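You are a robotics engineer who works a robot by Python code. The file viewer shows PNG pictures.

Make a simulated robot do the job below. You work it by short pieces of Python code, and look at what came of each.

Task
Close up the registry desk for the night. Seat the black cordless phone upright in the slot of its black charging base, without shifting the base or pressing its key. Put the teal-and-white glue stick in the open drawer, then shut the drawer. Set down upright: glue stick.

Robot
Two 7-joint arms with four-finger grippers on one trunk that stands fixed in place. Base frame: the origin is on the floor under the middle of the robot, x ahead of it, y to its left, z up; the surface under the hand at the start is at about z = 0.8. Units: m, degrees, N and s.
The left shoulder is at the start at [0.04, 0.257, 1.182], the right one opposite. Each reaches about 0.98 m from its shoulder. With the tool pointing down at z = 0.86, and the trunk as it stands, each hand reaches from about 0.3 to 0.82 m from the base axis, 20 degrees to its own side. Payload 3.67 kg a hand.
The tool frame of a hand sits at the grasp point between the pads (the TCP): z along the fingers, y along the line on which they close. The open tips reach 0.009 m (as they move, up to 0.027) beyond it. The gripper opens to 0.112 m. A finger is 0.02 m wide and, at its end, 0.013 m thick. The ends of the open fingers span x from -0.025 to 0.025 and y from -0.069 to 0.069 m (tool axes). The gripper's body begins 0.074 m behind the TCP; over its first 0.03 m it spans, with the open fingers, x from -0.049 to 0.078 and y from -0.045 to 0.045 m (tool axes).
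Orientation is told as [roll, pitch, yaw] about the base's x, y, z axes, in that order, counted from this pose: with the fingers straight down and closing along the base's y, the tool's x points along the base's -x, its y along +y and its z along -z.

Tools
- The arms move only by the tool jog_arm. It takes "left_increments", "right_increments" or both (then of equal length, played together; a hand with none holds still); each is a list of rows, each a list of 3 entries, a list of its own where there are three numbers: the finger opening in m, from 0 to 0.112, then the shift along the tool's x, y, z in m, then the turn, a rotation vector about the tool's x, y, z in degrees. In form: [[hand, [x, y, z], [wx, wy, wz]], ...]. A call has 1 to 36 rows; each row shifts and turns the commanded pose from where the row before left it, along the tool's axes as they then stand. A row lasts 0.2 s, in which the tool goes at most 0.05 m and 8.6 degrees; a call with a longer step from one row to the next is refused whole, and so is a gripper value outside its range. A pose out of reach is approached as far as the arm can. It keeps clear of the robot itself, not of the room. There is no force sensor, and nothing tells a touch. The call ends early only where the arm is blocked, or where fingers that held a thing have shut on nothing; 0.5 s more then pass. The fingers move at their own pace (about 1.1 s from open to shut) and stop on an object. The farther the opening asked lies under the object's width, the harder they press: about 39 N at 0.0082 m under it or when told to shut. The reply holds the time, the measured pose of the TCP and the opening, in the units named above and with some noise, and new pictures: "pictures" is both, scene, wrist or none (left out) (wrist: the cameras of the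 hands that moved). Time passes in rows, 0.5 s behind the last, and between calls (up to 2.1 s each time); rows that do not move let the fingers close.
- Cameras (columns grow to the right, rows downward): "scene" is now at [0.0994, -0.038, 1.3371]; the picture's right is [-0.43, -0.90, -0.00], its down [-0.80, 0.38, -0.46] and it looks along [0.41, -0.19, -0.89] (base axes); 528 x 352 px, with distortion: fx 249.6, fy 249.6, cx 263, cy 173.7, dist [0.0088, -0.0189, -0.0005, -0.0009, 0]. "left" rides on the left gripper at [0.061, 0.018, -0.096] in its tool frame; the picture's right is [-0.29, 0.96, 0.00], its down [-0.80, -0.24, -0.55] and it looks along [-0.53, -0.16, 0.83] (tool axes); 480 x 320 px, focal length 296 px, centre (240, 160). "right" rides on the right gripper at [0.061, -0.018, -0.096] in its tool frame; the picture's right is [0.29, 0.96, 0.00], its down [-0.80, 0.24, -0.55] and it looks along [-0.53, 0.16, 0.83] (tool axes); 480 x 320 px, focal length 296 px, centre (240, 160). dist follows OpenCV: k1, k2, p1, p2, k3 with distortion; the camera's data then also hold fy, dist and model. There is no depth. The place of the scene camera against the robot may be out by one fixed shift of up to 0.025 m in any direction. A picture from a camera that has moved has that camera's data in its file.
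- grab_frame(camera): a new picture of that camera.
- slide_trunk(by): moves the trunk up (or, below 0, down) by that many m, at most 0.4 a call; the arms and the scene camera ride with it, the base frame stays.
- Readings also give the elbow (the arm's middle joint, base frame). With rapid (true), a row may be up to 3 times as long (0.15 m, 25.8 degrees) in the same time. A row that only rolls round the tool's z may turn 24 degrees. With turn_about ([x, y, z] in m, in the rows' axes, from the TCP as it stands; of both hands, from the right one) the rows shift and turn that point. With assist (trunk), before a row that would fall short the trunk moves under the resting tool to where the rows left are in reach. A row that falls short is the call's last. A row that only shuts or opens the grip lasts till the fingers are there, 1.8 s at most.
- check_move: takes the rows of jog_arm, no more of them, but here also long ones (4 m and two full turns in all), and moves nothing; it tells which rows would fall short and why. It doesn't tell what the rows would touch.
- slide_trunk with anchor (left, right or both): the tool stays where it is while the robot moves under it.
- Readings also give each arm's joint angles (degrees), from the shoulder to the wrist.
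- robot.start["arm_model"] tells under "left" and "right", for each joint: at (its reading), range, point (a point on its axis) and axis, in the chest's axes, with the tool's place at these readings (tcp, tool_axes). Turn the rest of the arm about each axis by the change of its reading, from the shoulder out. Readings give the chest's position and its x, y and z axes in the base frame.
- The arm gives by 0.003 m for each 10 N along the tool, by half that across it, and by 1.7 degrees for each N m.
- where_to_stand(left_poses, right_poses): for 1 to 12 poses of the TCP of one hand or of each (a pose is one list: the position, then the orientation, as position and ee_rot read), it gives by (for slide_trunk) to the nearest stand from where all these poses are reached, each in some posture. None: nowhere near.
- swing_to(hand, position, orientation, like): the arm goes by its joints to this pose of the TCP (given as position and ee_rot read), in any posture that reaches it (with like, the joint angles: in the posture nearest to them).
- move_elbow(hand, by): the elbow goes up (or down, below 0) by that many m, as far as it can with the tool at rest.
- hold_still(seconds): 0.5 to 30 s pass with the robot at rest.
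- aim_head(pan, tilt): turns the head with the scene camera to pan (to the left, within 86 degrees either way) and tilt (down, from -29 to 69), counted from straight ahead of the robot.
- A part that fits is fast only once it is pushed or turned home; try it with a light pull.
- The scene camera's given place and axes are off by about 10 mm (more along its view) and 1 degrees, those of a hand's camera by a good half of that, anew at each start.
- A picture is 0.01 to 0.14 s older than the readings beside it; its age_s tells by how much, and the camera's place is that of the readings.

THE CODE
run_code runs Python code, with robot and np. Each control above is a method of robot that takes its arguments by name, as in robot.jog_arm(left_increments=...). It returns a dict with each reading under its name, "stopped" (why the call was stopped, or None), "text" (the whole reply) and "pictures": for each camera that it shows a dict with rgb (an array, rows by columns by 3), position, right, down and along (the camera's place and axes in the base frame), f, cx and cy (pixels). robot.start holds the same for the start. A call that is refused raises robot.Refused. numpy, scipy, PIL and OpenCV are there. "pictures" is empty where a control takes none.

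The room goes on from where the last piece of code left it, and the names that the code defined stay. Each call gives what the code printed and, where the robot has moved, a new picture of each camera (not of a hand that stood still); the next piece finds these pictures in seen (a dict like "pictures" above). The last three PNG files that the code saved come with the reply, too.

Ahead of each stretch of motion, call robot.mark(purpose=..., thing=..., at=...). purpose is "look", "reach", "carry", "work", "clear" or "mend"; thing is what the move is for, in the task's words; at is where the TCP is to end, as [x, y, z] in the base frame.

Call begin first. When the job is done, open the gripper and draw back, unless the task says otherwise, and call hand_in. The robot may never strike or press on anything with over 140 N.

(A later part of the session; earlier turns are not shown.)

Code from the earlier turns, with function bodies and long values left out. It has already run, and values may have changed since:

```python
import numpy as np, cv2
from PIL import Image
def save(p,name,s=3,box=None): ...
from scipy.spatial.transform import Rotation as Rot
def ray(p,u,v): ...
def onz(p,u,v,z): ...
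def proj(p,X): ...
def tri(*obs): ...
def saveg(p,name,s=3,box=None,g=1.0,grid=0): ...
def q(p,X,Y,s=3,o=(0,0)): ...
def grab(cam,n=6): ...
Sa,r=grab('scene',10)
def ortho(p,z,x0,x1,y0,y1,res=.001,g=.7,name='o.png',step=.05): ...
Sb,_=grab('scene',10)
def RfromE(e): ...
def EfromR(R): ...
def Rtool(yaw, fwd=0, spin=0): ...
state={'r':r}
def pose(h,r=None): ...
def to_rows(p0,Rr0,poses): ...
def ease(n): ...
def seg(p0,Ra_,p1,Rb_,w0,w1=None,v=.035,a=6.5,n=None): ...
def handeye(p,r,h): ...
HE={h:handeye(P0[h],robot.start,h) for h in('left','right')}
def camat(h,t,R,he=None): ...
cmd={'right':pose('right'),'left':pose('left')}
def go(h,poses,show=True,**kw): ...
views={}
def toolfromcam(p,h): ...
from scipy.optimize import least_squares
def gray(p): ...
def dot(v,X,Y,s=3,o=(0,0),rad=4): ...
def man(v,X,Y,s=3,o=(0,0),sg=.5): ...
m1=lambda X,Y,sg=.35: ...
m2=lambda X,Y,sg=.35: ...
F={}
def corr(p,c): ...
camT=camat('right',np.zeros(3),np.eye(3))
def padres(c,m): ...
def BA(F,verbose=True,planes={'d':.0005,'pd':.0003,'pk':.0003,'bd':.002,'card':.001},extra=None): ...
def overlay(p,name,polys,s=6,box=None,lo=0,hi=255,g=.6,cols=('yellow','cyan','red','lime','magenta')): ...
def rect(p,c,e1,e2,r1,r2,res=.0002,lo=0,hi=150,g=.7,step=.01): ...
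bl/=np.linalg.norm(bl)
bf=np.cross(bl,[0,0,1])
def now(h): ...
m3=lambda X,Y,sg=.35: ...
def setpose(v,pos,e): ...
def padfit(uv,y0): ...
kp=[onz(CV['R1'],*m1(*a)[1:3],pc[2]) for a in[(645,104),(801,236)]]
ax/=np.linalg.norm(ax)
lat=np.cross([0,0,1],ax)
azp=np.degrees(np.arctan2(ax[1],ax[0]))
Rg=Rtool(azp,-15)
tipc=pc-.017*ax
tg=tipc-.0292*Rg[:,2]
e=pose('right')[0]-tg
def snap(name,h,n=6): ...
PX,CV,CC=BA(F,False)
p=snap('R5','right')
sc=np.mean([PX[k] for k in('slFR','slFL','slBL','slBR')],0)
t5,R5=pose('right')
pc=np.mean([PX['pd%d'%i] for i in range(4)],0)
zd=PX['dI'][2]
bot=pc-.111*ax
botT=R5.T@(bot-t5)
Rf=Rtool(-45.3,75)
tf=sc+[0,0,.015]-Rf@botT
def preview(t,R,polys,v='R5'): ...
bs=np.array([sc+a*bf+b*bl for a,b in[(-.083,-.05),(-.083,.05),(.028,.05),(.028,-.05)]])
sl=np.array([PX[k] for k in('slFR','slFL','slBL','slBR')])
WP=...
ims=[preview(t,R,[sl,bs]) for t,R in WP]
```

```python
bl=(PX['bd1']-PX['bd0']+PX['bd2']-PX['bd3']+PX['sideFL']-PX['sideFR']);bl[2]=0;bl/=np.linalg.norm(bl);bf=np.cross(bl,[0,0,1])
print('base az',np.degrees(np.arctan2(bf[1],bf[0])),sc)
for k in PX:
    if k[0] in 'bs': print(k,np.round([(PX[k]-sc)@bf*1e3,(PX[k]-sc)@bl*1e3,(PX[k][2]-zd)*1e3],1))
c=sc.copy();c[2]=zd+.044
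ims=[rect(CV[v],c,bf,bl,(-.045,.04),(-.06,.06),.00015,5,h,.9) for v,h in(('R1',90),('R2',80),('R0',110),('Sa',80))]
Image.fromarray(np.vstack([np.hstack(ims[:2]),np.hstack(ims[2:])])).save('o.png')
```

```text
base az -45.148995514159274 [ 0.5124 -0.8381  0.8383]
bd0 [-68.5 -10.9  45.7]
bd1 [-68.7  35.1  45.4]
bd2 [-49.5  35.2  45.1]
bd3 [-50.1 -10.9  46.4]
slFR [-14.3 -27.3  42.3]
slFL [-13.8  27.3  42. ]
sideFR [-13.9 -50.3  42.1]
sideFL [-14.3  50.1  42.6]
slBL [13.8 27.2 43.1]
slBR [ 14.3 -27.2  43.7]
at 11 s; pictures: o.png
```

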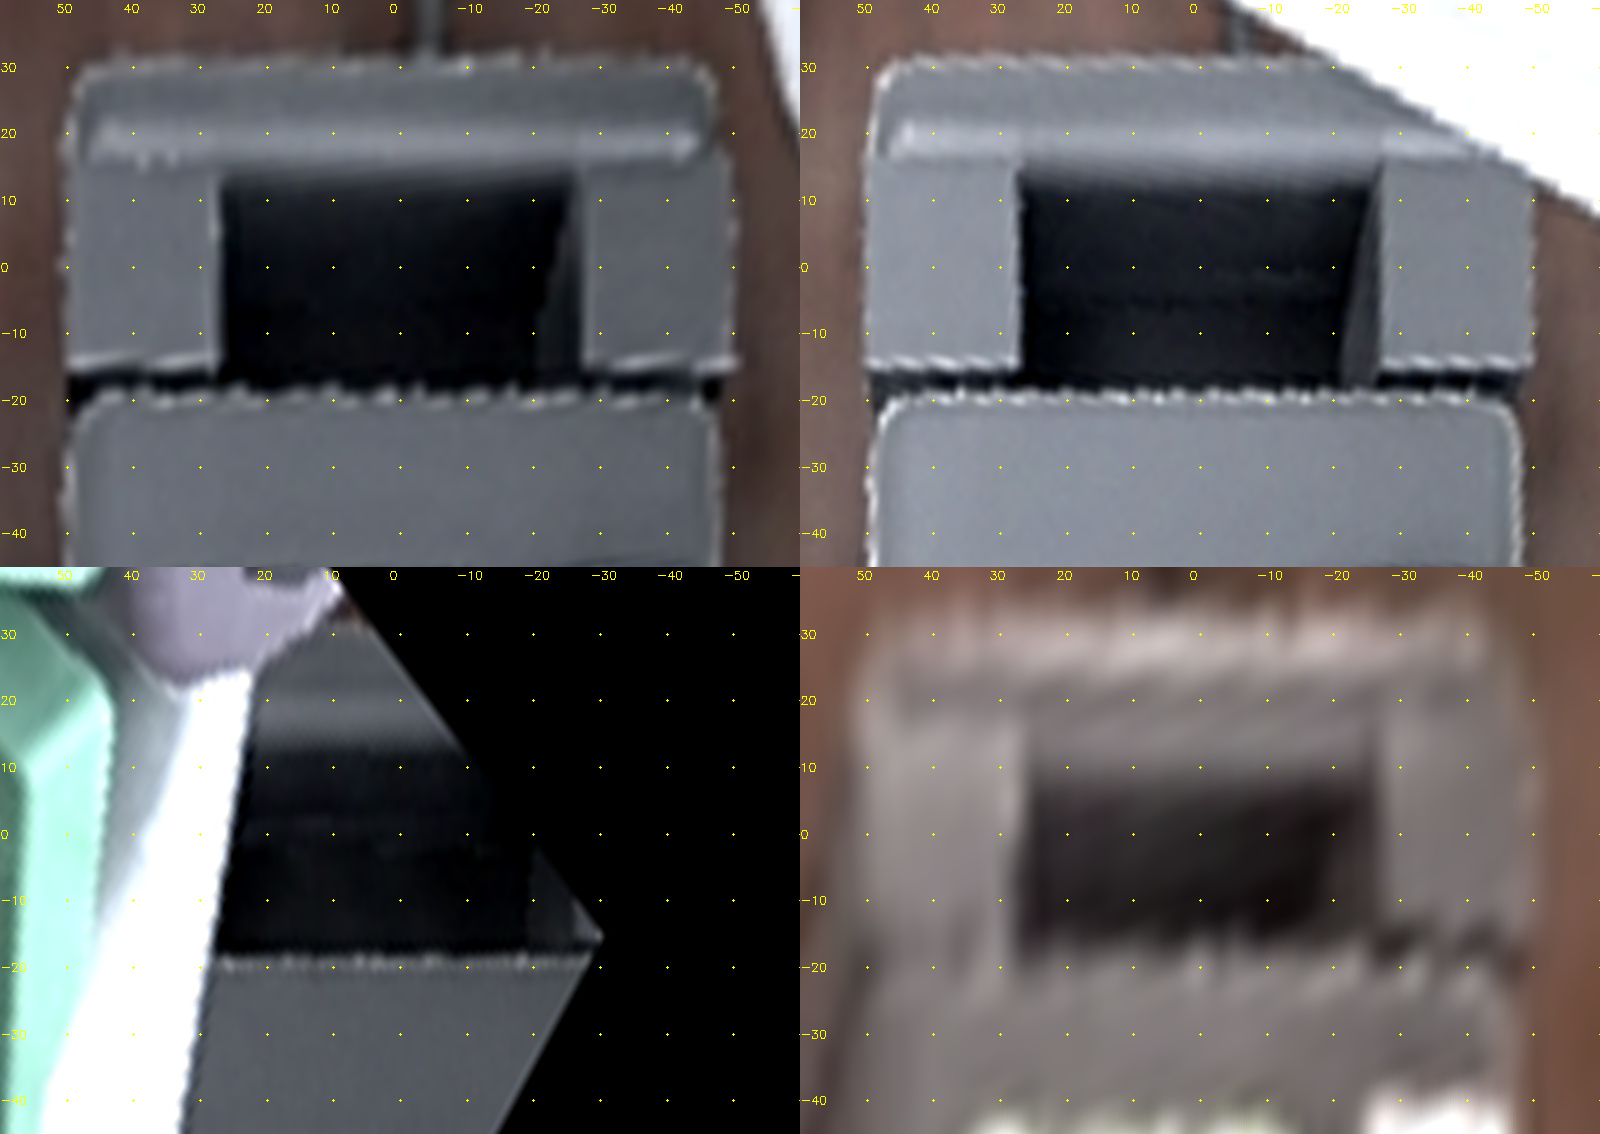

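```python
from scipy.interpolate import PchipInterpolator
def path(start,wps,w0,v=.03,a=6.,n=None):
    # wps: (pos,R,width); one flowing curve through them
    P=[start[0]]+[np.array(x[0],float) for x in wps]; Rs=[start[1]]+[x[1] for x in wps]; W=[w0]+[x[2] for x in wps]
    d=[max(np.linalg.norm(P[i+1]-P[i])/v,np.degrees(Rot.from_matrix(Rs[i].T@Rs[i+1]).magnitude())/a,1e-3) for i in range(len(wps))]
    s=np.r_[0,np.cumsum(d)]; n=n or int(np.ceil(s[-1]))
    rv=[Rot.from_matrix(Rs[0].T@R).as_rotvec() for R in Rs]
    f=PchipInterpolator(s,np.c_[np.array(P),np.array(rv),W])
    return [(y[:3],Rs[0]@Rot.from_rotvec(y[3:6]).as_matrix(),float(np.clip(y[6],0,.112))) for y in f(ease(n)*s[-1])]
phT=np.array([R5.T@(pc+a*ax+l*lat+[0,0,h]-t5) for a in(-.111,.047) for l in(-.024,.024) for h in(-.0257,-.0007)])
A=path(cmd['right'],[([.4115,-.719,.875],Rtool(-74,-12),.034),([.42,-.73,.95],Rtool(-60,25),.034)],.034,v=.02,a=5.5)
B=path(A[-1][:2],[([.46,-.78,.975],Rtool(-52,52),.034),(tf+[0,0,.008],Rf,.034)],.034,v=.02,a=5.5)
for t,R,w in A+B:
    X=t+phT@R.T; print(np.round([((X[:4]-sc)@bf).max(),X[:4,2].min()-zd,((X[4:]-sc)@bf).max(),X[4:,2].min()-zd],3))
print(robot.check_move(right_increments=to_rows(*cmd['right'],A+B))['text'])
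robot.mark(purpose='carry',thing='black cordless phone',at=[float(x) for x in tf-[0,0,.05]])
r=go('right',A)
p=snap('R6','right'); saveg(p,'r.png',3,g=.65)
```

```text
[-0.226  0.011 -0.089  0.013]
[-0.229  0.026 -0.092  0.031]
[-0.23   0.039 -0.092  0.049]
[-0.229  0.05  -0.09   0.068]
[-0.227  0.058 -0.087  0.088]
[-0.222  0.063 -0.084  0.108]
[-0.215  0.065 -0.08   0.126]
[-0.206  0.065 -0.076  0.142]
[-0.196  0.063 -0.072  0.154]
[-0.187  0.061 -0.07   0.162]
[-0.175  0.063 -0.063  0.171]
[-0.158  0.066 -0.054  0.183]
[-0.137  0.069 -0.043  0.195]
[-0.113  0.071 -0.033  0.206]
[-0.088  0.072 -0.022  0.215]
[-0.063  0.071 -0.012  0.221]
[-0.039  0.07  -0.004  0.224]
[-0.017  0.069  0.003  0.226]
[0.    0.067 0.009 0.225]
[0.013 0.066 0.013 0.224]
every row is in reach
stopped: None | t 13.4 pos [ 0.4162 -0.7299  0.9526] rot [0.2, -25.1, -60.2] w 0.0481 
 joints [14.1, 121.8, -43.6, 105.6, 89.0, -46.1, 69.2] elbow [0.0198, -0.5659, 1.348] chest [0.0045, -0.0034, 1.1808]
 err mm [-3.8  0.1  2.6] deg [ 0.   -0.21 -0.12]
at 13 s; pictures: scene, right, r.png
```

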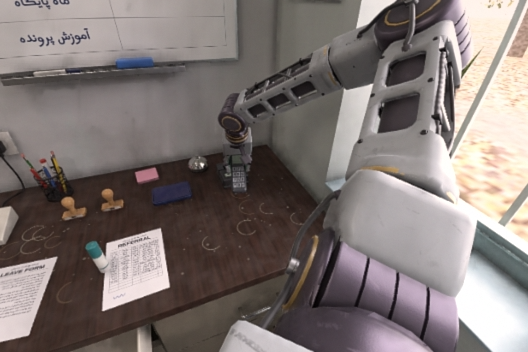

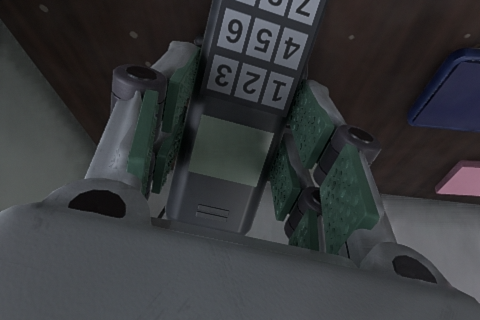

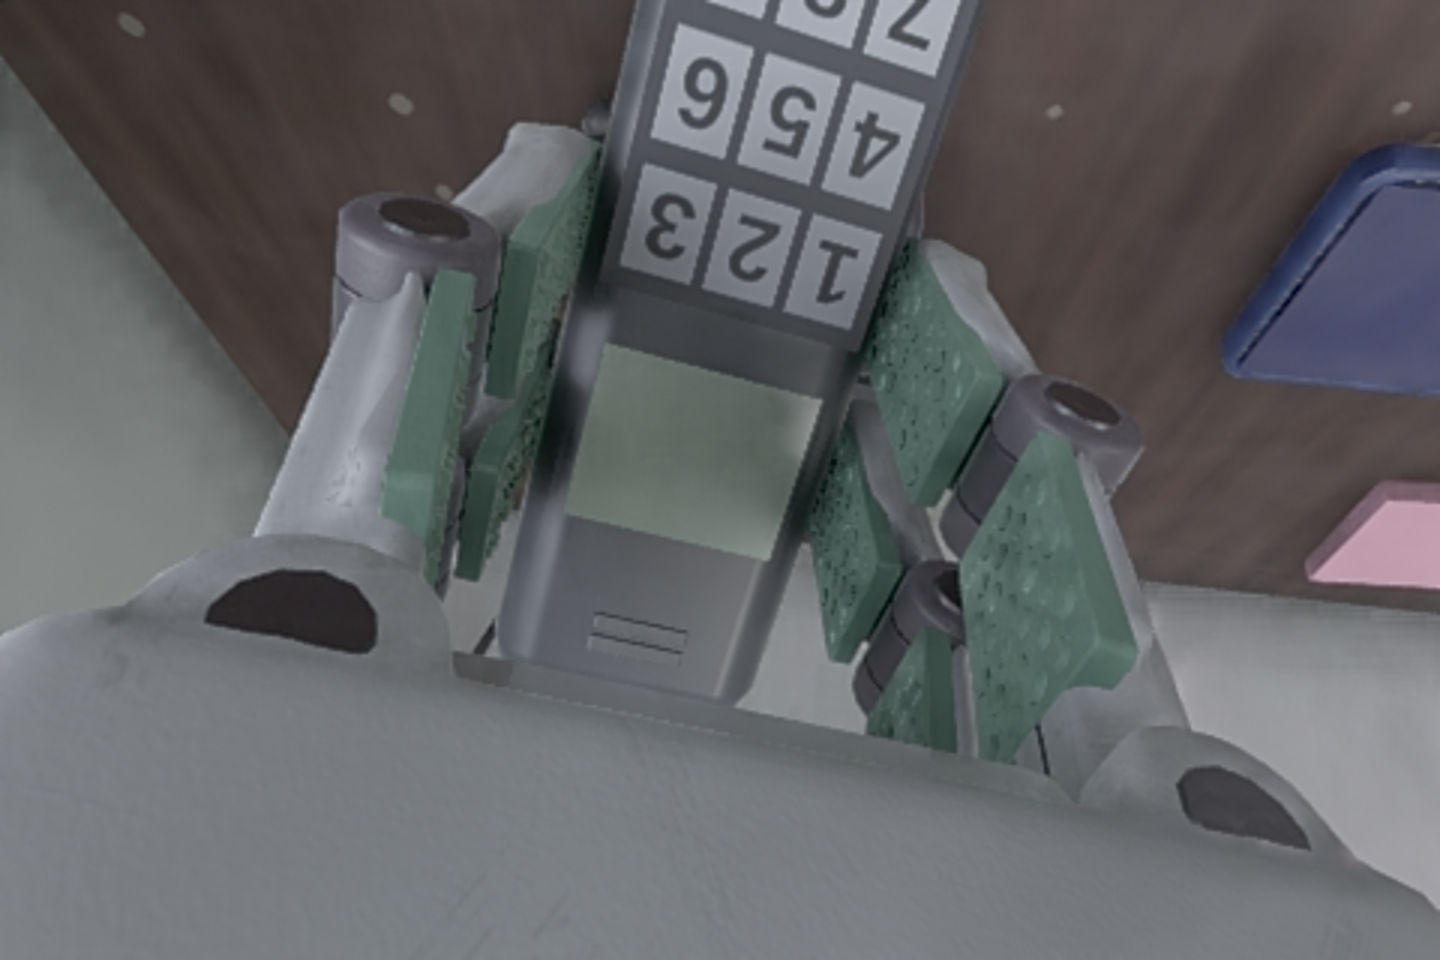

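```python
r=robot.hold_still(seconds=.5);state['r']=r;print(r['right_position'],r['right_ee_rot'],r['right_elbow'],r['right_joint angles'])
p=snap('R6','right')
c6=corr(p,CC['right'])
for k,a in dict(dJ=(400,104),dB=(1054,112),dG=(1402,107)).items():
    ob=dot('R6',*a,rad=6);F[k].append(ob);print(k,proj(c6,PX[k])[0]-ob[1:3])
F['dK'].append(man('R6',445,192,sg=.7))
F['dr1'].append(man('R5',180,146))
FF={k:[o for o in v if o[0]!='R4'] for k,v in F.items()}
PX,CV,CC=BA(FF,False)
sc=np.mean([PX[k] for k in('slFR','slFL','slBL','slBR')],0)
pc=np.mean([PX['pd%d'%i] for i in range(4)],0); zd=PX['dI'][2]
print('slot',sc,'pc',pc,'zd',zd)
cT=corr(camT,CC['right']);print('cam in tool',cT['position'])
kp=[onz(CV['R1'],*m1(*a)[1:3],pc[2]) for a in[(645,104),(801,236)]]
ax=pc-(kp[0]+kp[1])/2;ax[2]=0;ax/=np.linalg.norm(ax);lat=np.cross([0,0,1],ax)
Rp=np.stack([ax,lat,[0,0,1]],1)
# dense patch matching of the phone face: R3 (flat on the desk) -> in hand
def inhand(v,x0=None):
    t5,R5=views['R5']['tool']
    x=x0 if x0 is not None else np.r_[R5.T@(pc-t5),Rot.from_matrix(R5.T@Rp).as_rotvec()]
    res=.0002; a=np.arange(-.08,.025,res);b=np.arange(-.026,.026,res);A_,B_=np.meshgrid(a,b,indexing='ij');Q=np.c_[A_.ravel(),B_.ravel(),0*A_.ravel()]
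    def warp(g,cam,X):
        uv=proj(cam,X).reshape(A_.shape+(2,)).astype(np.float32);return cv2.remap(g,uv[...,0],uv[...,1],cv2.INTER_CUBIC)
    ref=warp(gray(views['R3']),CV['R3'],pc+Q@Rp.T)
    pts=[(aa,bb) for aa in(-.0325,-.0415,-.0505,-.058) for bb in(-.012,0,.012)]+[(aa,bb) for aa in(-.014,.014) for bb in(-.014,.014)]
    for it in range(3):
        Rm=Rot.from_rotvec(x[3:]).as_matrix(); cur=warp(gray(views[v]),cT,x[:3]+Q@Rm.T); M=[];U=[]
        for aa,bb in pts:
            i=int(round((aa-a[0])/res));j=int(round((bb-b[0])/res));h=24;s=14
            c=cv2.matchTemplate(cur[i-h-s:i+h+s+1,j-h-s:j+h+s+1],ref[i-h:i+h+1,j-h:j+h+1],cv2.TM_CCOEFF_NORMED)
            k,l=np.unravel_index(c.argmax(),c.shape)
            if c.max()<.85 or min(k,l)==0 or max(k,l)==2*s: continue
            dk=.5*(c[k-1,l]-c[k+1,l])/(c[k-1,l]-2*c[k,l]+c[k+1,l]);dl=.5*(c[k,l-1]-c[k,l+1])/(c[k,l-1]-2*c[k,l]+c[k,l+1])
            M.append([a[i],b[j],0]);U.append(proj(cT,x[:3]+Rm@[a[i]+(k+dk-s)*res,b[j]+(l+dl-s)*res,0])[0])
        M=np.array(M);U=np.array(U)
        s_=least_squares(lambda x:(proj(cT,x[:3]+M@Rot.from_rotvec(x[3:]).as_matrix().T)-U).ravel(),x,loss='soft_l1',f_scale=.3);x=s_.x
    Rm=Rot.from_rotvec(x[3:]).as_matrix()
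    print(v,'n',len(M),'rms',np.std(s_.fun),'foot',x[:3]+Rm@[-.111,0,-.0132],'rot vs desk',Rot.from_matrix(Rp.T@R5@Rm).as_rotvec(degrees=True))
    return x
t5,R5=views['R5']['tool'];print('foot by kinematics',R5.T@(pc+Rp@[-.111,0,-.0132]-t5))
x5=inhand('R5');x6=inhand('R6')
```

```text
[0.4161, -0.7299, 0.9527] [0.2, -25.1, -60.2] [0.0198, -0.5659, 1.348] [14.1, 121.8, -43.5, 105.5, 89.0, -46.1, 69.2]
dJ [ 0.1581 -2.5432]
dB [ 0.4879 -2.6496]
dG [ 0.2812 -2.7683]
cost 50.385145680092386 n 201 pad [ 0.0248  0.0053  0.0565  0.0111  0.0584 -0.0334  0.0248  0.0054]
right [  0.7   6.6 -11.4] [-1.08 -0.4  -0.12] sd [0.3 0.7 0.8] [0.1  0.09 0.07]
left [ 1.3 -1.5 -6.1] [0.59 0.09 0.21] sd [2.7 2.6 2. ] [0.32 0.35 0.22]
scene [  1.7 -10.8   6.7] [-0.19 -0.19 -1.09] sd [2.1 2.8 2.8] [0.23 0.19 0.16]
  L0 [ 0. -0. -0.] [0.01 0.   0.  ]
  R0 [ 0.1  0.1 -0.1] [-0.03  0.03  0.03]
  R1 [-0.1  0.1 -0.2] [-0.01 -0.02 -0.03]
  R2 [0.2 0.1 0.2] [-0.03  0.01  0.06]
  R3 [ 0.1 -0.1 -0. ] [ 0.02  0.01 -0.03]
  R5 [-0.1  0.1 -0. ] [-0.01 -0.01 -0.01]
  R6 [-0.1 -0.4  0.1] [ 0.05 -0.03 -0.01]
  Sa [ 1.  -0.4 -0.4] [ 0.04  0.19 -0.04]
  Sb [-1.   0.3  0.5] [-0.04 -0.19  0.01]
slot [ 0.5118 -0.8377  0.8408] pc [ 0.4165 -0.7347  0.8236] zd 0.7978367322633659
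cam in tool [ 0.0636 -0.016  -0.1091]
foot by kinematics [0.0924 0.0005 0.0481]
R5 n 15 rms 0.09012964877165117 foot [ 0.0934 -0.      0.0474] rot vs desk [-0.3525  0.1512 -0.2348]
R6 n 14 rms 0.9722524334154191 foot [ 0.0929 -0.0003  0.0486] rot vs desk [-0.8542 -0.7584 -0.029 ]
at 14 s; pictures: scene
```

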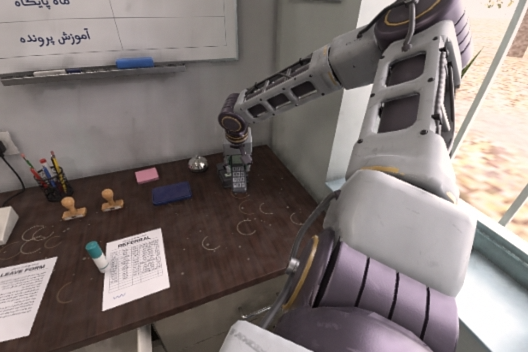

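```python
bl=(PX['bd1']-PX['bd0']+PX['bd2']-PX['bd3']+PX['sideFL']-PX['sideFR']);bl[2]=0;bl/=np.linalg.norm(bl);bf=np.cross(bl,[0,0,1])
Rm=Rot.from_matrix([Rot.from_rotvec(x5[3:]).as_matrix(),R5.T@Rp]).mean().as_matrix()
footT=np.array([.0932,.0001,.0477])
Rf=np.stack([[0,0,1],bl,-bf],1)@Rm.T;print(EfromR(Rf))
rim=sc+.0003*bf;rim[2]=zd+.044
tf=rim+[0,0,.012]-Rf@footT;print(tf)
def foot(r=None):
    t,R=pose('right',r);d=t+R@footT-rim
    print('foot vs slot (fwd,left,up) mm',np.round([d@bf*1e3,d@bl*1e3,d[2]*1e3],1),'rot err',np.round(np.stack([bf,bl,[0,0,1]])@Rot.from_matrix(R@Rf.T).as_rotvec(degrees=True),2));return d
cmd['right']=pose('right')
B=path(cmd['right'],[([.46,-.78,.978],Rtool(-52,52),.034),(tf+[0,0,.012]-.004*bf,Rtool(-45.8,72.5),.034),(tf,Rf,.034)],.034,v=.018,a=5)
for t,R,w in B:
    X=t+phT@R.T; print(np.round([((X[:4]-sc)@bf).max(),X[:4,2].min()-zd],3),end='')
robot.mark(purpose='carry',thing='black cordless phone',at=[float(x) for x in tf-[0,0,.046]])
r=go('right',B);foot()
p=snap('R7','right')
Sd,_=grab('scene',8);saveg(Sd,'s.png',10,(190,110,290,210),g=.55)
```

```text
[  0.3002 -75.0754 -44.7795]
[ 0.4961 -0.8226  0.9562]
[-0.177  0.063][-0.162  0.066][-0.143  0.069][-0.121  0.071][-0.098  0.072][-0.073  0.072][-0.047  0.071][-0.023  0.071][-0.004  0.069][0.009 0.067][0.016 0.057]stopped: None | t 16.5 pos [ 0.4963 -0.8208  0.9522] rot [0.2, -75.1, -44.8] w 0.0481 
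 joints [28.2, 105.8, -64.5, 99.5, -11.9, -40.8, 129.8] elbow [0.0174, -0.6037, 1.25] chest [0.0047, -0.0036, 1.1808]
 err mm [ 0.2  1.8 -4. ] deg [-0.04  0.   -0.12]
foot vs slot (fwd,left,up) mm [-1.1  1.4  8. ] rot err [-0.03 -0.02 -0.12]
at 16 s; pictures: scene, right, s.png
```

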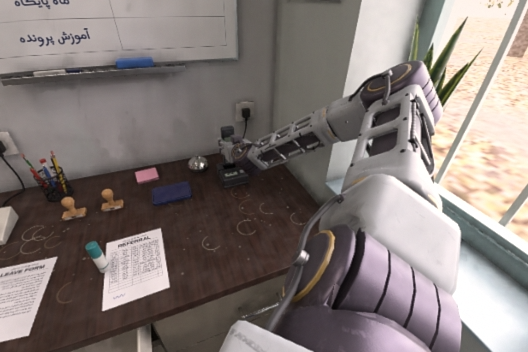

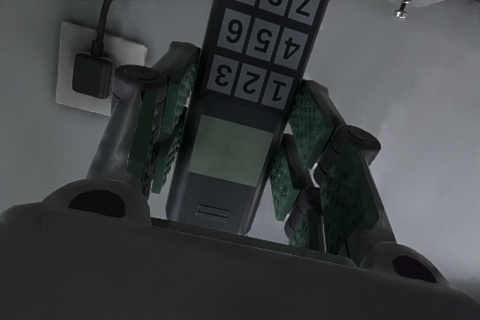

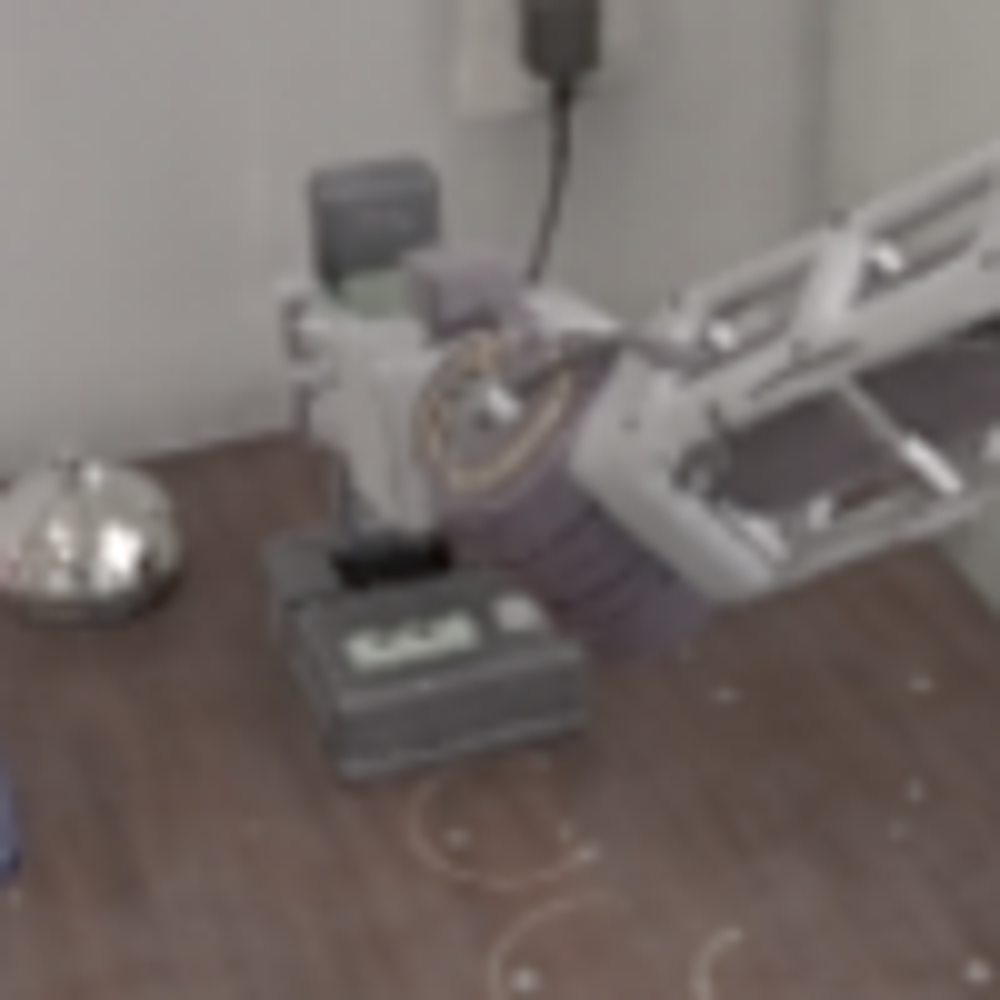

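```python
def boxlines(X):
    return [X[[0,1,3,2,0,4,5,7,6,4]],X[[1,5]],X[[2,6]],X[[3,7]]]
phT=np.array([footT+Rm@[a,l,h] for a in(0,.158) for l in(-.024,.024) for h in(-.0125,.0125)])
t,R=pose('right');X=t+phT@R.T
sl=np.array([rim+a*bf+b*bl for a,b in[(-.0157,-.0272),(-.0157,.0272),(.0157,.0272),(.0157,-.0272),(-.0157,-.0272)]])
def shift(a,b,box):
    A=gray(a)[box[1]:box[3],box[0]:box[2]];Bq=gray(b)[box[1]:box[3],box[0]:box[2]]
    W=np.eye(2,3,dtype=np.float32);cc,W=cv2.findTransformECC(A,Bq,W,cv2.MOTION_TRANSLATION,(3,100,1e-6),None,1);return round(cc,3),W[:,2]
print('head shift',shift(Sb,Sd,(130,150,210,210)),'base',shift(Sb,Sd,(216,170,243,190)))
cs=dict(CV['Sb']);cs['rgb']=Sd['rgb'];d=shift(Sb,Sd,(130,150,210,210))[1];cs['cx']+=d[0];cs['cy']+=d[1]
bx=(208,118,258,195)
a=overlay(cs,None,[],14,bx,5,140,.7);b=overlay(cs,None,boxlines(X)+[sl],14,bx,5,140,.7,cols=['yellow']*4+['cyan'])
Image.fromarray(np.hstack([a,b])).save('o.png')
x7=inhand('R7',x5)
```

```text
head shift (0.984, array([-0.2843, -0.1362], dtype=float32)) base (0.806, array([-0.153 , -0.0391], dtype=float32))
R7 n 14 rms 0.15895647443538682 foot [ 0.0932 -0.      0.0478] rot vs desk [-0.1319  0.0254 -0.1376]
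at 16 s; pictures: o.png
```

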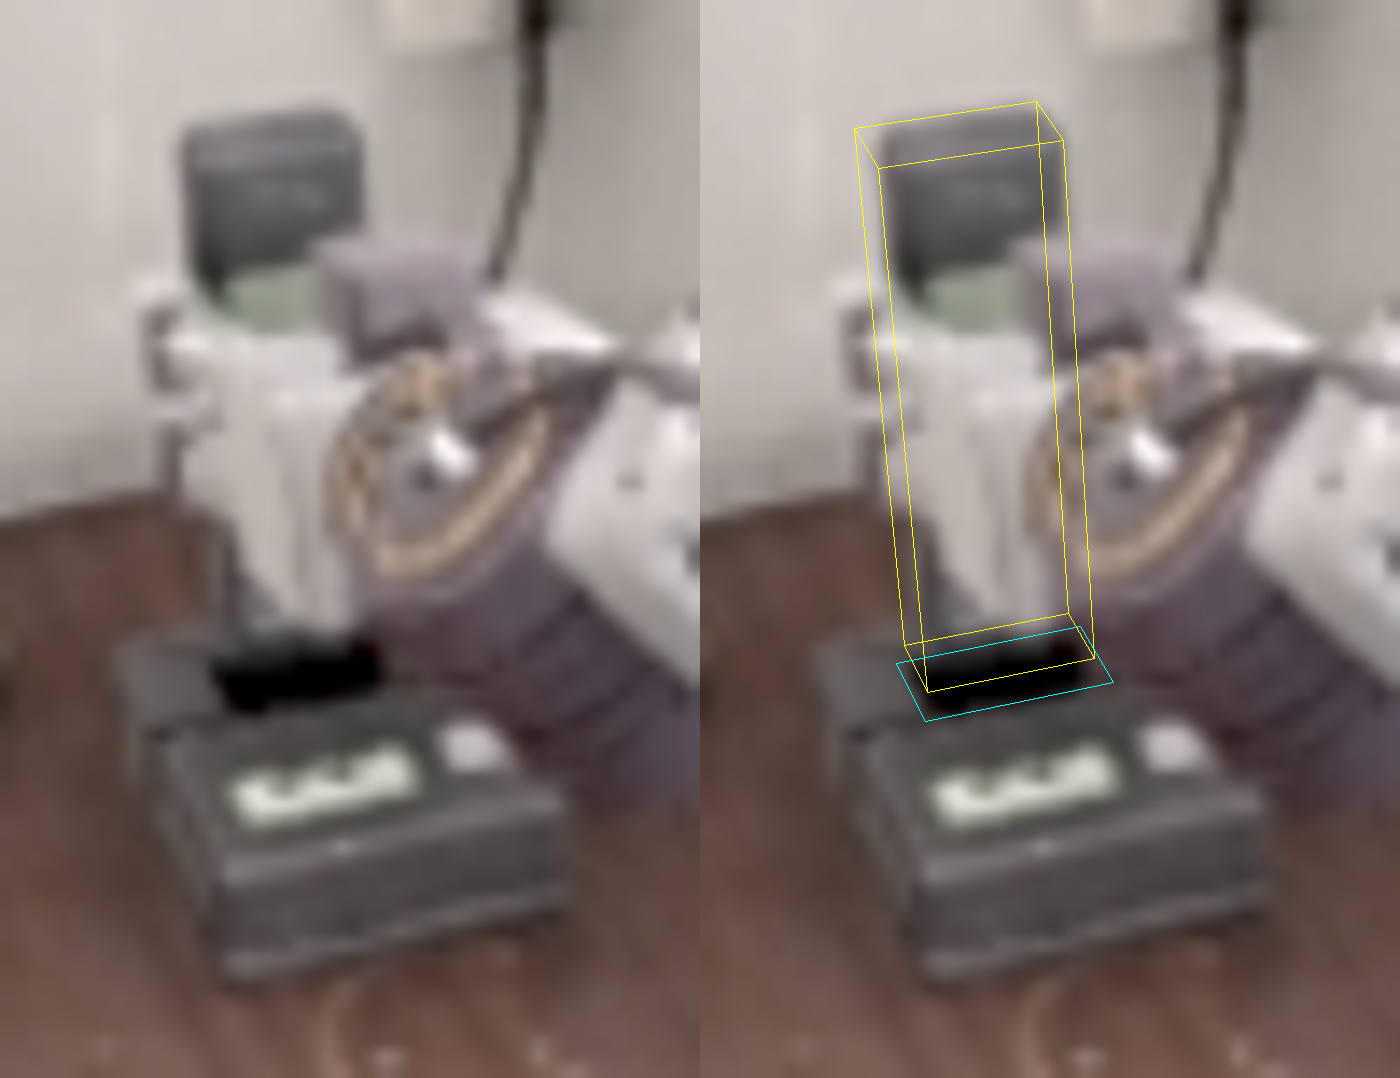

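```python
views['Sd']=Sd;Sd['hand']='scene'
for k in('dB','dI','dJ','dK','dA','dM','dL','dC'):
    uv=proj(cs,PX[k])[0]
    try:
        ob=dot('Sd',(uv[0]+.5)*3,(uv[1]+.5)*3,rad=2);print(k,uv,np.array(ob[1:3])-uv,end=' ')
        uv=proj(CV['Sb'],PX[k])[0];ob=dot('Sb',(uv[0]+.5)*3,(uv[1]+.5)*3,rad=2);print('Sb',np.array(ob[1:3])-uv)
    except Exception as e:print(k,'x')
bd=np.array([PX['bd%d'%i] for i in(0,1,2,3,0)])
dp=t+np.array([x7[:3]+Rm@[a,b,0] for a,b in[(-.014,-.0172),(-.014,.0172),(.014,.0172),(.014,-.0172),(-.014,-.0172)]])@R.T
top=np.array([rim+a*bf+b*bl for a,b in[(-.085,-.05),(-.085,.05),(.032,.05),(.032,-.05),(-.085,-.05)]])
overlay(cs,'o.png',[bd,dp,top,sl],14,bx,5,140,.7)
g=gray(Sd);print(np.round(g[131:134,217:237]));print(proj(cs,t+np.array([footT+Rm@[.14,l,h] for l in(-.024,.024) for h in(-.0125,.0125)])@R.T))
raw=views['R7']['raw'];Cw=np.stack([raw['right'],raw['down'],raw['along']],1)
print(R.T@(raw['position']-t),Rot.from_matrix(R.T@Cw@HE['right'][1].T).as_rotvec(degrees=True))
```

```text
dB [214.5637 192.4753] [0.3127 0.016 ] Sb [ 0.1013 -0.1969]
dI [247.8322 195.0675] [0.1525 0.0764] Sb [0.1482 0.    ]
dJ [261.6624 179.1483] [ 0.3199 -0.0343] Sb [ 0.0608 -0.1514]
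dK [257.6115 174.7558] [ 0.2664 -1.3212] Sb [ 0.4135 -0.3102]
dA [199.5888 230.5385] [0.2176 0.1145] Sb [ 0.0806 -0.0428]
dM [206.8615 243.9976] [0.3952 0.1634] Sb [ 0.2613 -0.0314]
dL [181.7122 272.9203] [0.2518 0.2601] Sb [ 0.2078 -0.0139]
dC [206.2058 214.8055] [0.0749 0.1263] Sb [-0.0488  0.0027]
[[98. 98. 99. 85. 46. 34. 35. 37. 41. 46. 46. 44. 46. 43. 39. 37. 42. 75.
  85. 83.]
 [97. 97. 98. 88. 49. 32. 33. 36. 38. 42. 41. 41. 43. 44. 39. 35. 42. 74.
  84. 82.]
 [96. 96. 96. 89. 50. 30. 31. 34. 36. 36. 36. 36. 35. 35. 34. 35. 43. 71.
  84. 83.]]
[[231.8062 129.2789]
 [233.7513 132.1123]
 [219.0004 131.2626]
 [220.7079 134.1864]]
[ 0.0609 -0.02   -0.096 ] [-0.0356  0.0776  0.0841]
at 16 s; pictures: o.png
```

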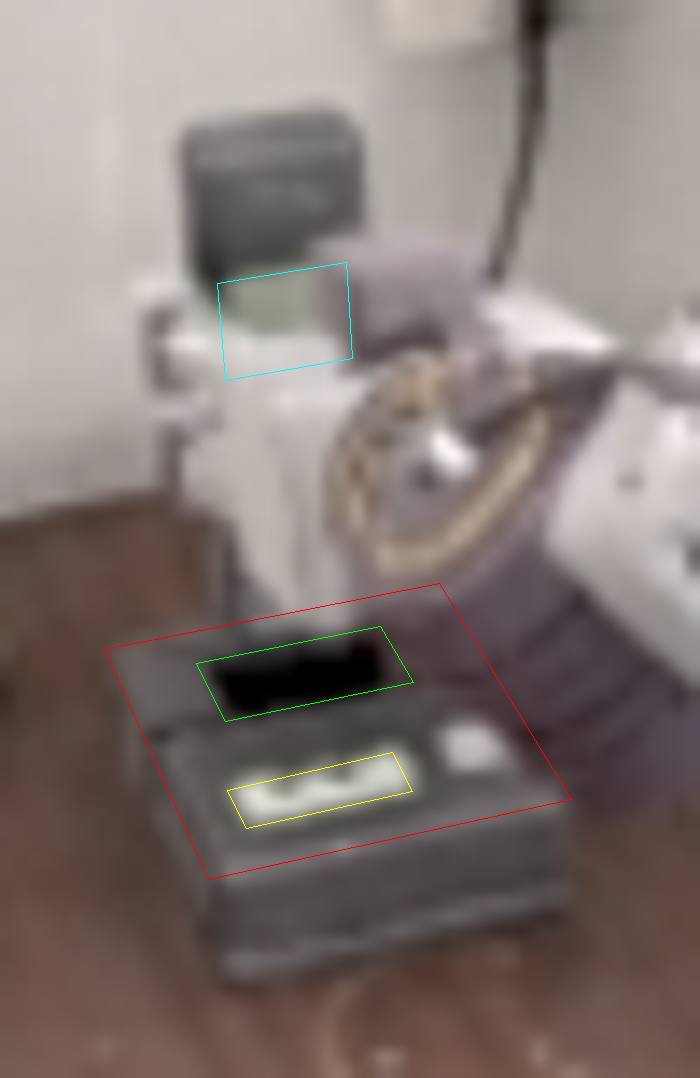

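```python
for v,fs in(('R2',(-.001,-.005)),('R0',(.002,-.002))):
    c=CV[v]['position']-rim
    print(v,[round(float((.016-f)*c[2]/(f-c@bf)),4) for f in fs])
for v,m,uv in(('R3',m3,(400,1175)),('R2',m2,(500,805)),('R1',m1,(300,775))):
    o_,d_=ray(CV[v],*m(*uv)[1:3])
    print(v,[(f,round(float((o_+d_*((f-(o_-rim)@bf)/(d_@bf)))[2]-zd),4)) for f in(-.078,-.080,-.082,-.084)])
cmd['right']=pose('right')
def at(depth): return rim+.0006*bl-[0,0,depth]-Rf@footT
r=go('right',[(at(d),Rf,.034) for d in(-.006,-.003,.001,.006,.011,.016,.021,.025)]);foot()
p=snap('R8','right');x8=inhand('R8',x7)
Se,_=grab('scene',8);saveg(Se,'s.png',10,(190,110,290,210),g=.55)
print('head shift',shift(Sd,Se,(130,150,210,210)),'base',shift(Sd,Se,(216,178,238,190)))
```

```text
R2 [0.0188, 0.0237]
R0 [0.019, 0.0248]
R3 [(-0.078, 0.0073), (-0.08, 0.0113), (-0.082, 0.0153), (-0.084, 0.0193)]
R2 [(-0.078, 0.0072), (-0.08, 0.0112), (-0.082, 0.0152), (-0.084, 0.0192)]
R1 [(-0.078, 0.0082), (-0.08, 0.0116), (-0.082, 0.0151), (-0.084, 0.0185)]
stopped: None | t 18.5 pos [ 0.497  -0.8245  0.9198] rot [0.0, -75.0, -44.7] w 0.0481 
 joints [27.6, 102.1, -66.3, 96.5, -15.6, -41.6, 132.5] elbow [0.0316, -0.6044, 1.225] chest [0.0046, -0.0035, 1.1808]
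 err mm [ 0.5 -2.3  0.6] deg [-0.    0.11 -0.21]
foot vs slot (fwd,left,up) mm [  1.8  -0.9 -24.4] rot err [-0.08  0.08 -0.21]
R8 n 13 rms 0.14499157279195893 foot [ 0.0933 -0.      0.0477] rot vs desk [-0.1804  0.0769 -0.1968]
head shift (0.999, array([ 0.0519, -0.0198], dtype=float32)) base (0.953, array([-0.0279, -0.0547], dtype=float32))
at 18 s; pictures: scene, right, s.png
```

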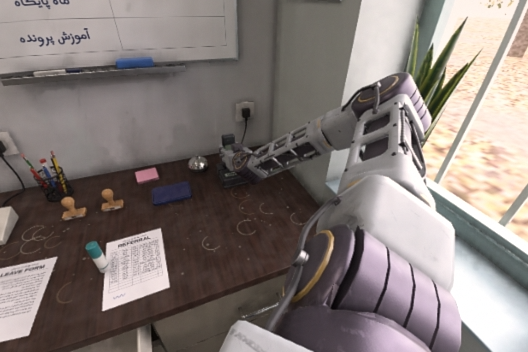

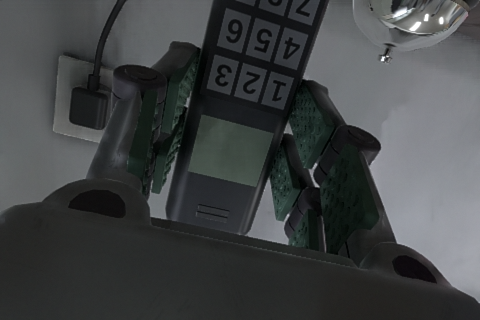

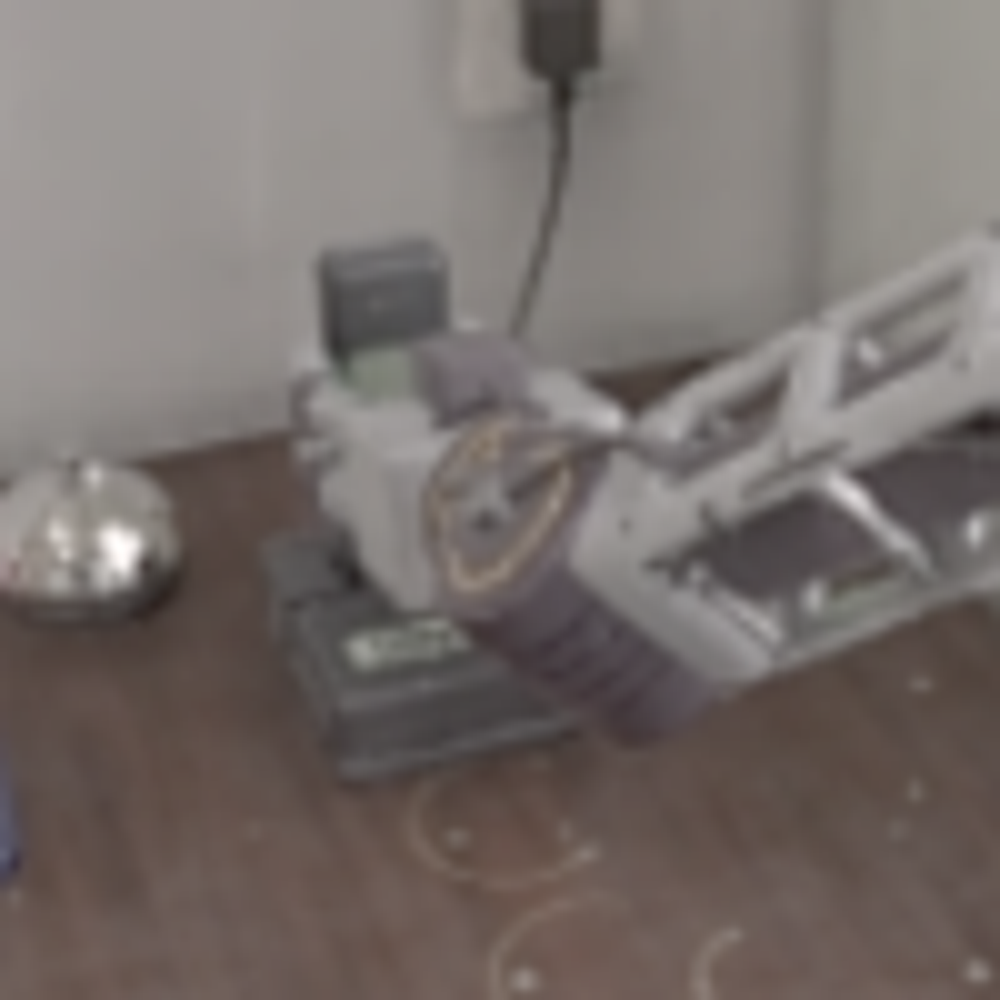

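```python
cmd['right']=pose('right')
r=go('right',[(at(d)+.0005*bf-.0004*bl,Rf,.034) for d in(.028,.031,.033,.035)]);foot()
p=snap('R9','right');x9=inhand('R9',x7)
Se,_=grab('scene',8);saveg(Se,'s.png',10,(190,110,290,210),g=.55)
print('head shift',shift(Sd,Se,(130,150,210,210)),'base',shift(Sd,Se,(216,178,232,190)))
print('wall shift',shift(views['R7'],views['R7'],(40,40,110,140)))
```

```text
stopped: None | t 19.5 pos [ 0.4958 -0.8227  0.9129] rot [0.2, -75.0, -44.5] w 0.0481 
 joints [27.4, 101.4, -66.9, 95.9, -17.1, -41.5, 133.8] elbow [0.0335, -0.6057, 1.2193] chest [0.0037, -0.0028, 1.1802]
 err mm [-0.8  0.2  3.7] deg [0.03 0.07 0.18]
foot vs slot (fwd,left,up) mm [ -0.3  -0.2 -31.3] rot err [-0.03  0.08  0.18]
R9 n 14 rms 0.6542096111815502 foot [ 0.0934 -0.0003  0.0472] rot vs desk [-0.9576  0.3547 -0.0839]
head shift (0.994, array([0.1246, 0.1759], dtype=float32)) base (0.748, array([-0.1968,  0.1074], dtype=float32))
wall shift (1.0, array([-0., -0.], dtype=float32))
at 20 s; pictures: scene, right, s.png
```

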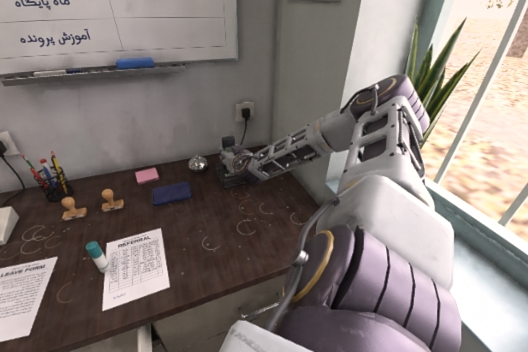

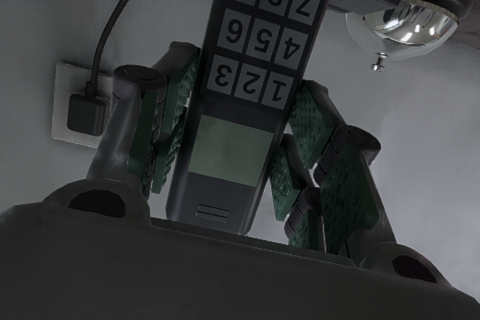

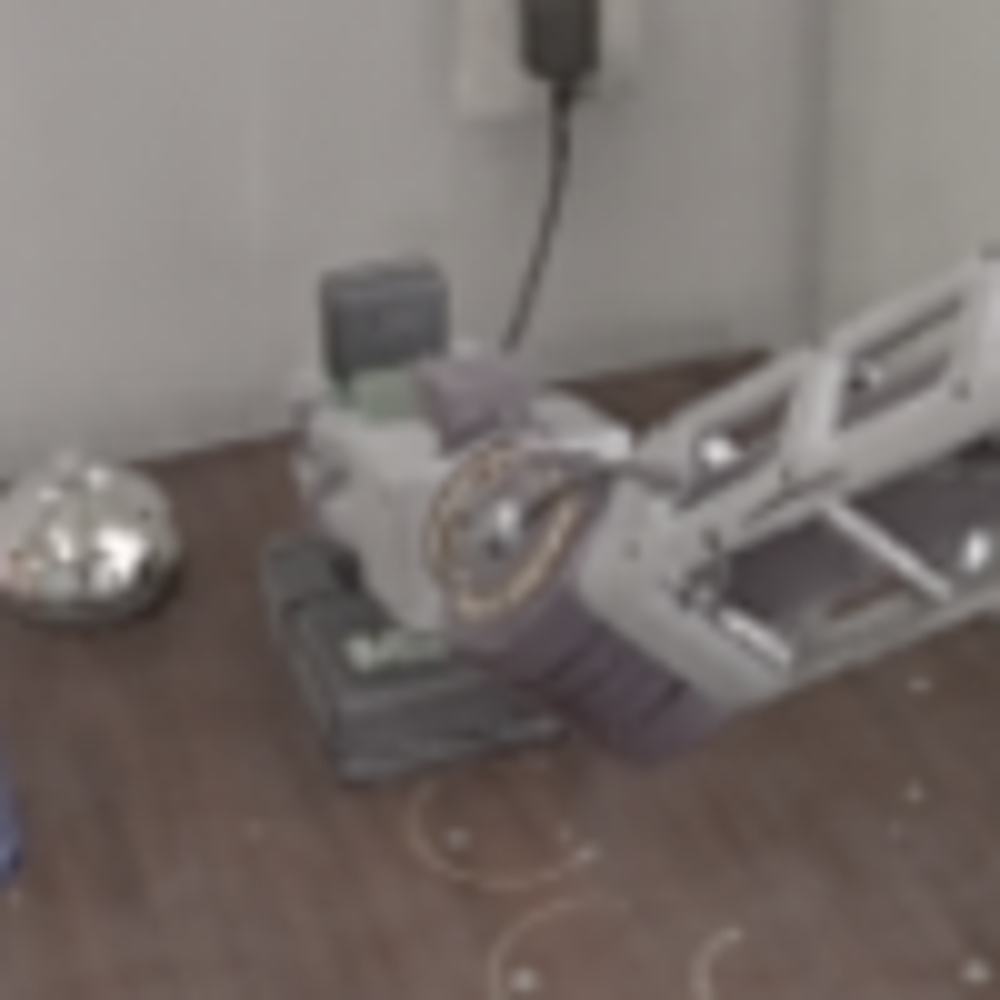

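```python
e1=onz(*q(CV['Sa'],470,298),zd);e2=onz(*q(CV['Sa'],1370,572),zd);e3=onz(*q(CV['R0'],1235,30),zd);e4=onz(*q(CV['R0'],1320,465),zd)
print(e1,e2,e3,e4)
dl=(e4-e3);dl/=np.linalg.norm(dl);df=np.cross(dl,[0,0,1]);print('desk az',np.degrees(np.arctan2(df[1],df[0])),[e@df for e in(e1,e2,e3,e4)])
zf=PX['card2'][2];print('floor',zf,[(PX[k]@df,PX[k]@dl) for k in('card1','card2','card3')])
ims=[rect(CV[v],np.array([0,0,zf]),df,dl,(.1,.7),(.05,.75),.001,0,255,.8,step=.05) for v in('Sa','L0')]
ims2=[rect(CV[v],np.array([0,0,.76]),df,dl,(.1,.7),(.05,.75),.001,0,255,.8,step=.05) for v in('Sa','L0')]
Image.fromarray(np.vstack([np.hstack(ims),np.hstack(ims2)])).save('o.png')
saveg(Sa,'a.png',14,(265,48,300,96),g=.7,grid=5);saveg(Sb,'b.png',14,(78,232,118,280),g=.7,grid=5);saveg(views['R0'],'c.png',14,(320,145,355,193),g=.7,grid=5)
Image.fromarray(np.hstack([np.array(Image.open(n)) for n in('a.png','b.png','c.png')])).save('g.png')
import os
for n in('a.png','b.png','c.png'):os.remove(n)
saveg(Sa,'s.png',6,(55,85,305,235),g=.7,grid=10)
```

```text
[0.699  0.0156 0.7978] [ 0.1316 -0.563   0.7978] [ 0.3475 -0.3478  0.7978] [ 0.5351 -0.1591  0.7978]
desk az -44.82000910494295 [np.float64(0.48479136012366314), np.float64(0.49020900190868627), np.float64(0.4916928435415316), np.float64(0.4916928435415316)]
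floor 0.6347872211742118 [(np.float64(0.3756536425815199), np.float64(0.5441291240112716)), (np.float64(0.37557729492594744), np.float64(0.4040634980089442)), (np.float64(0.3884465351678673), np.float64(0.2723326099623153))]
at 20 s; pictures: o.png, g.png, s.png
```

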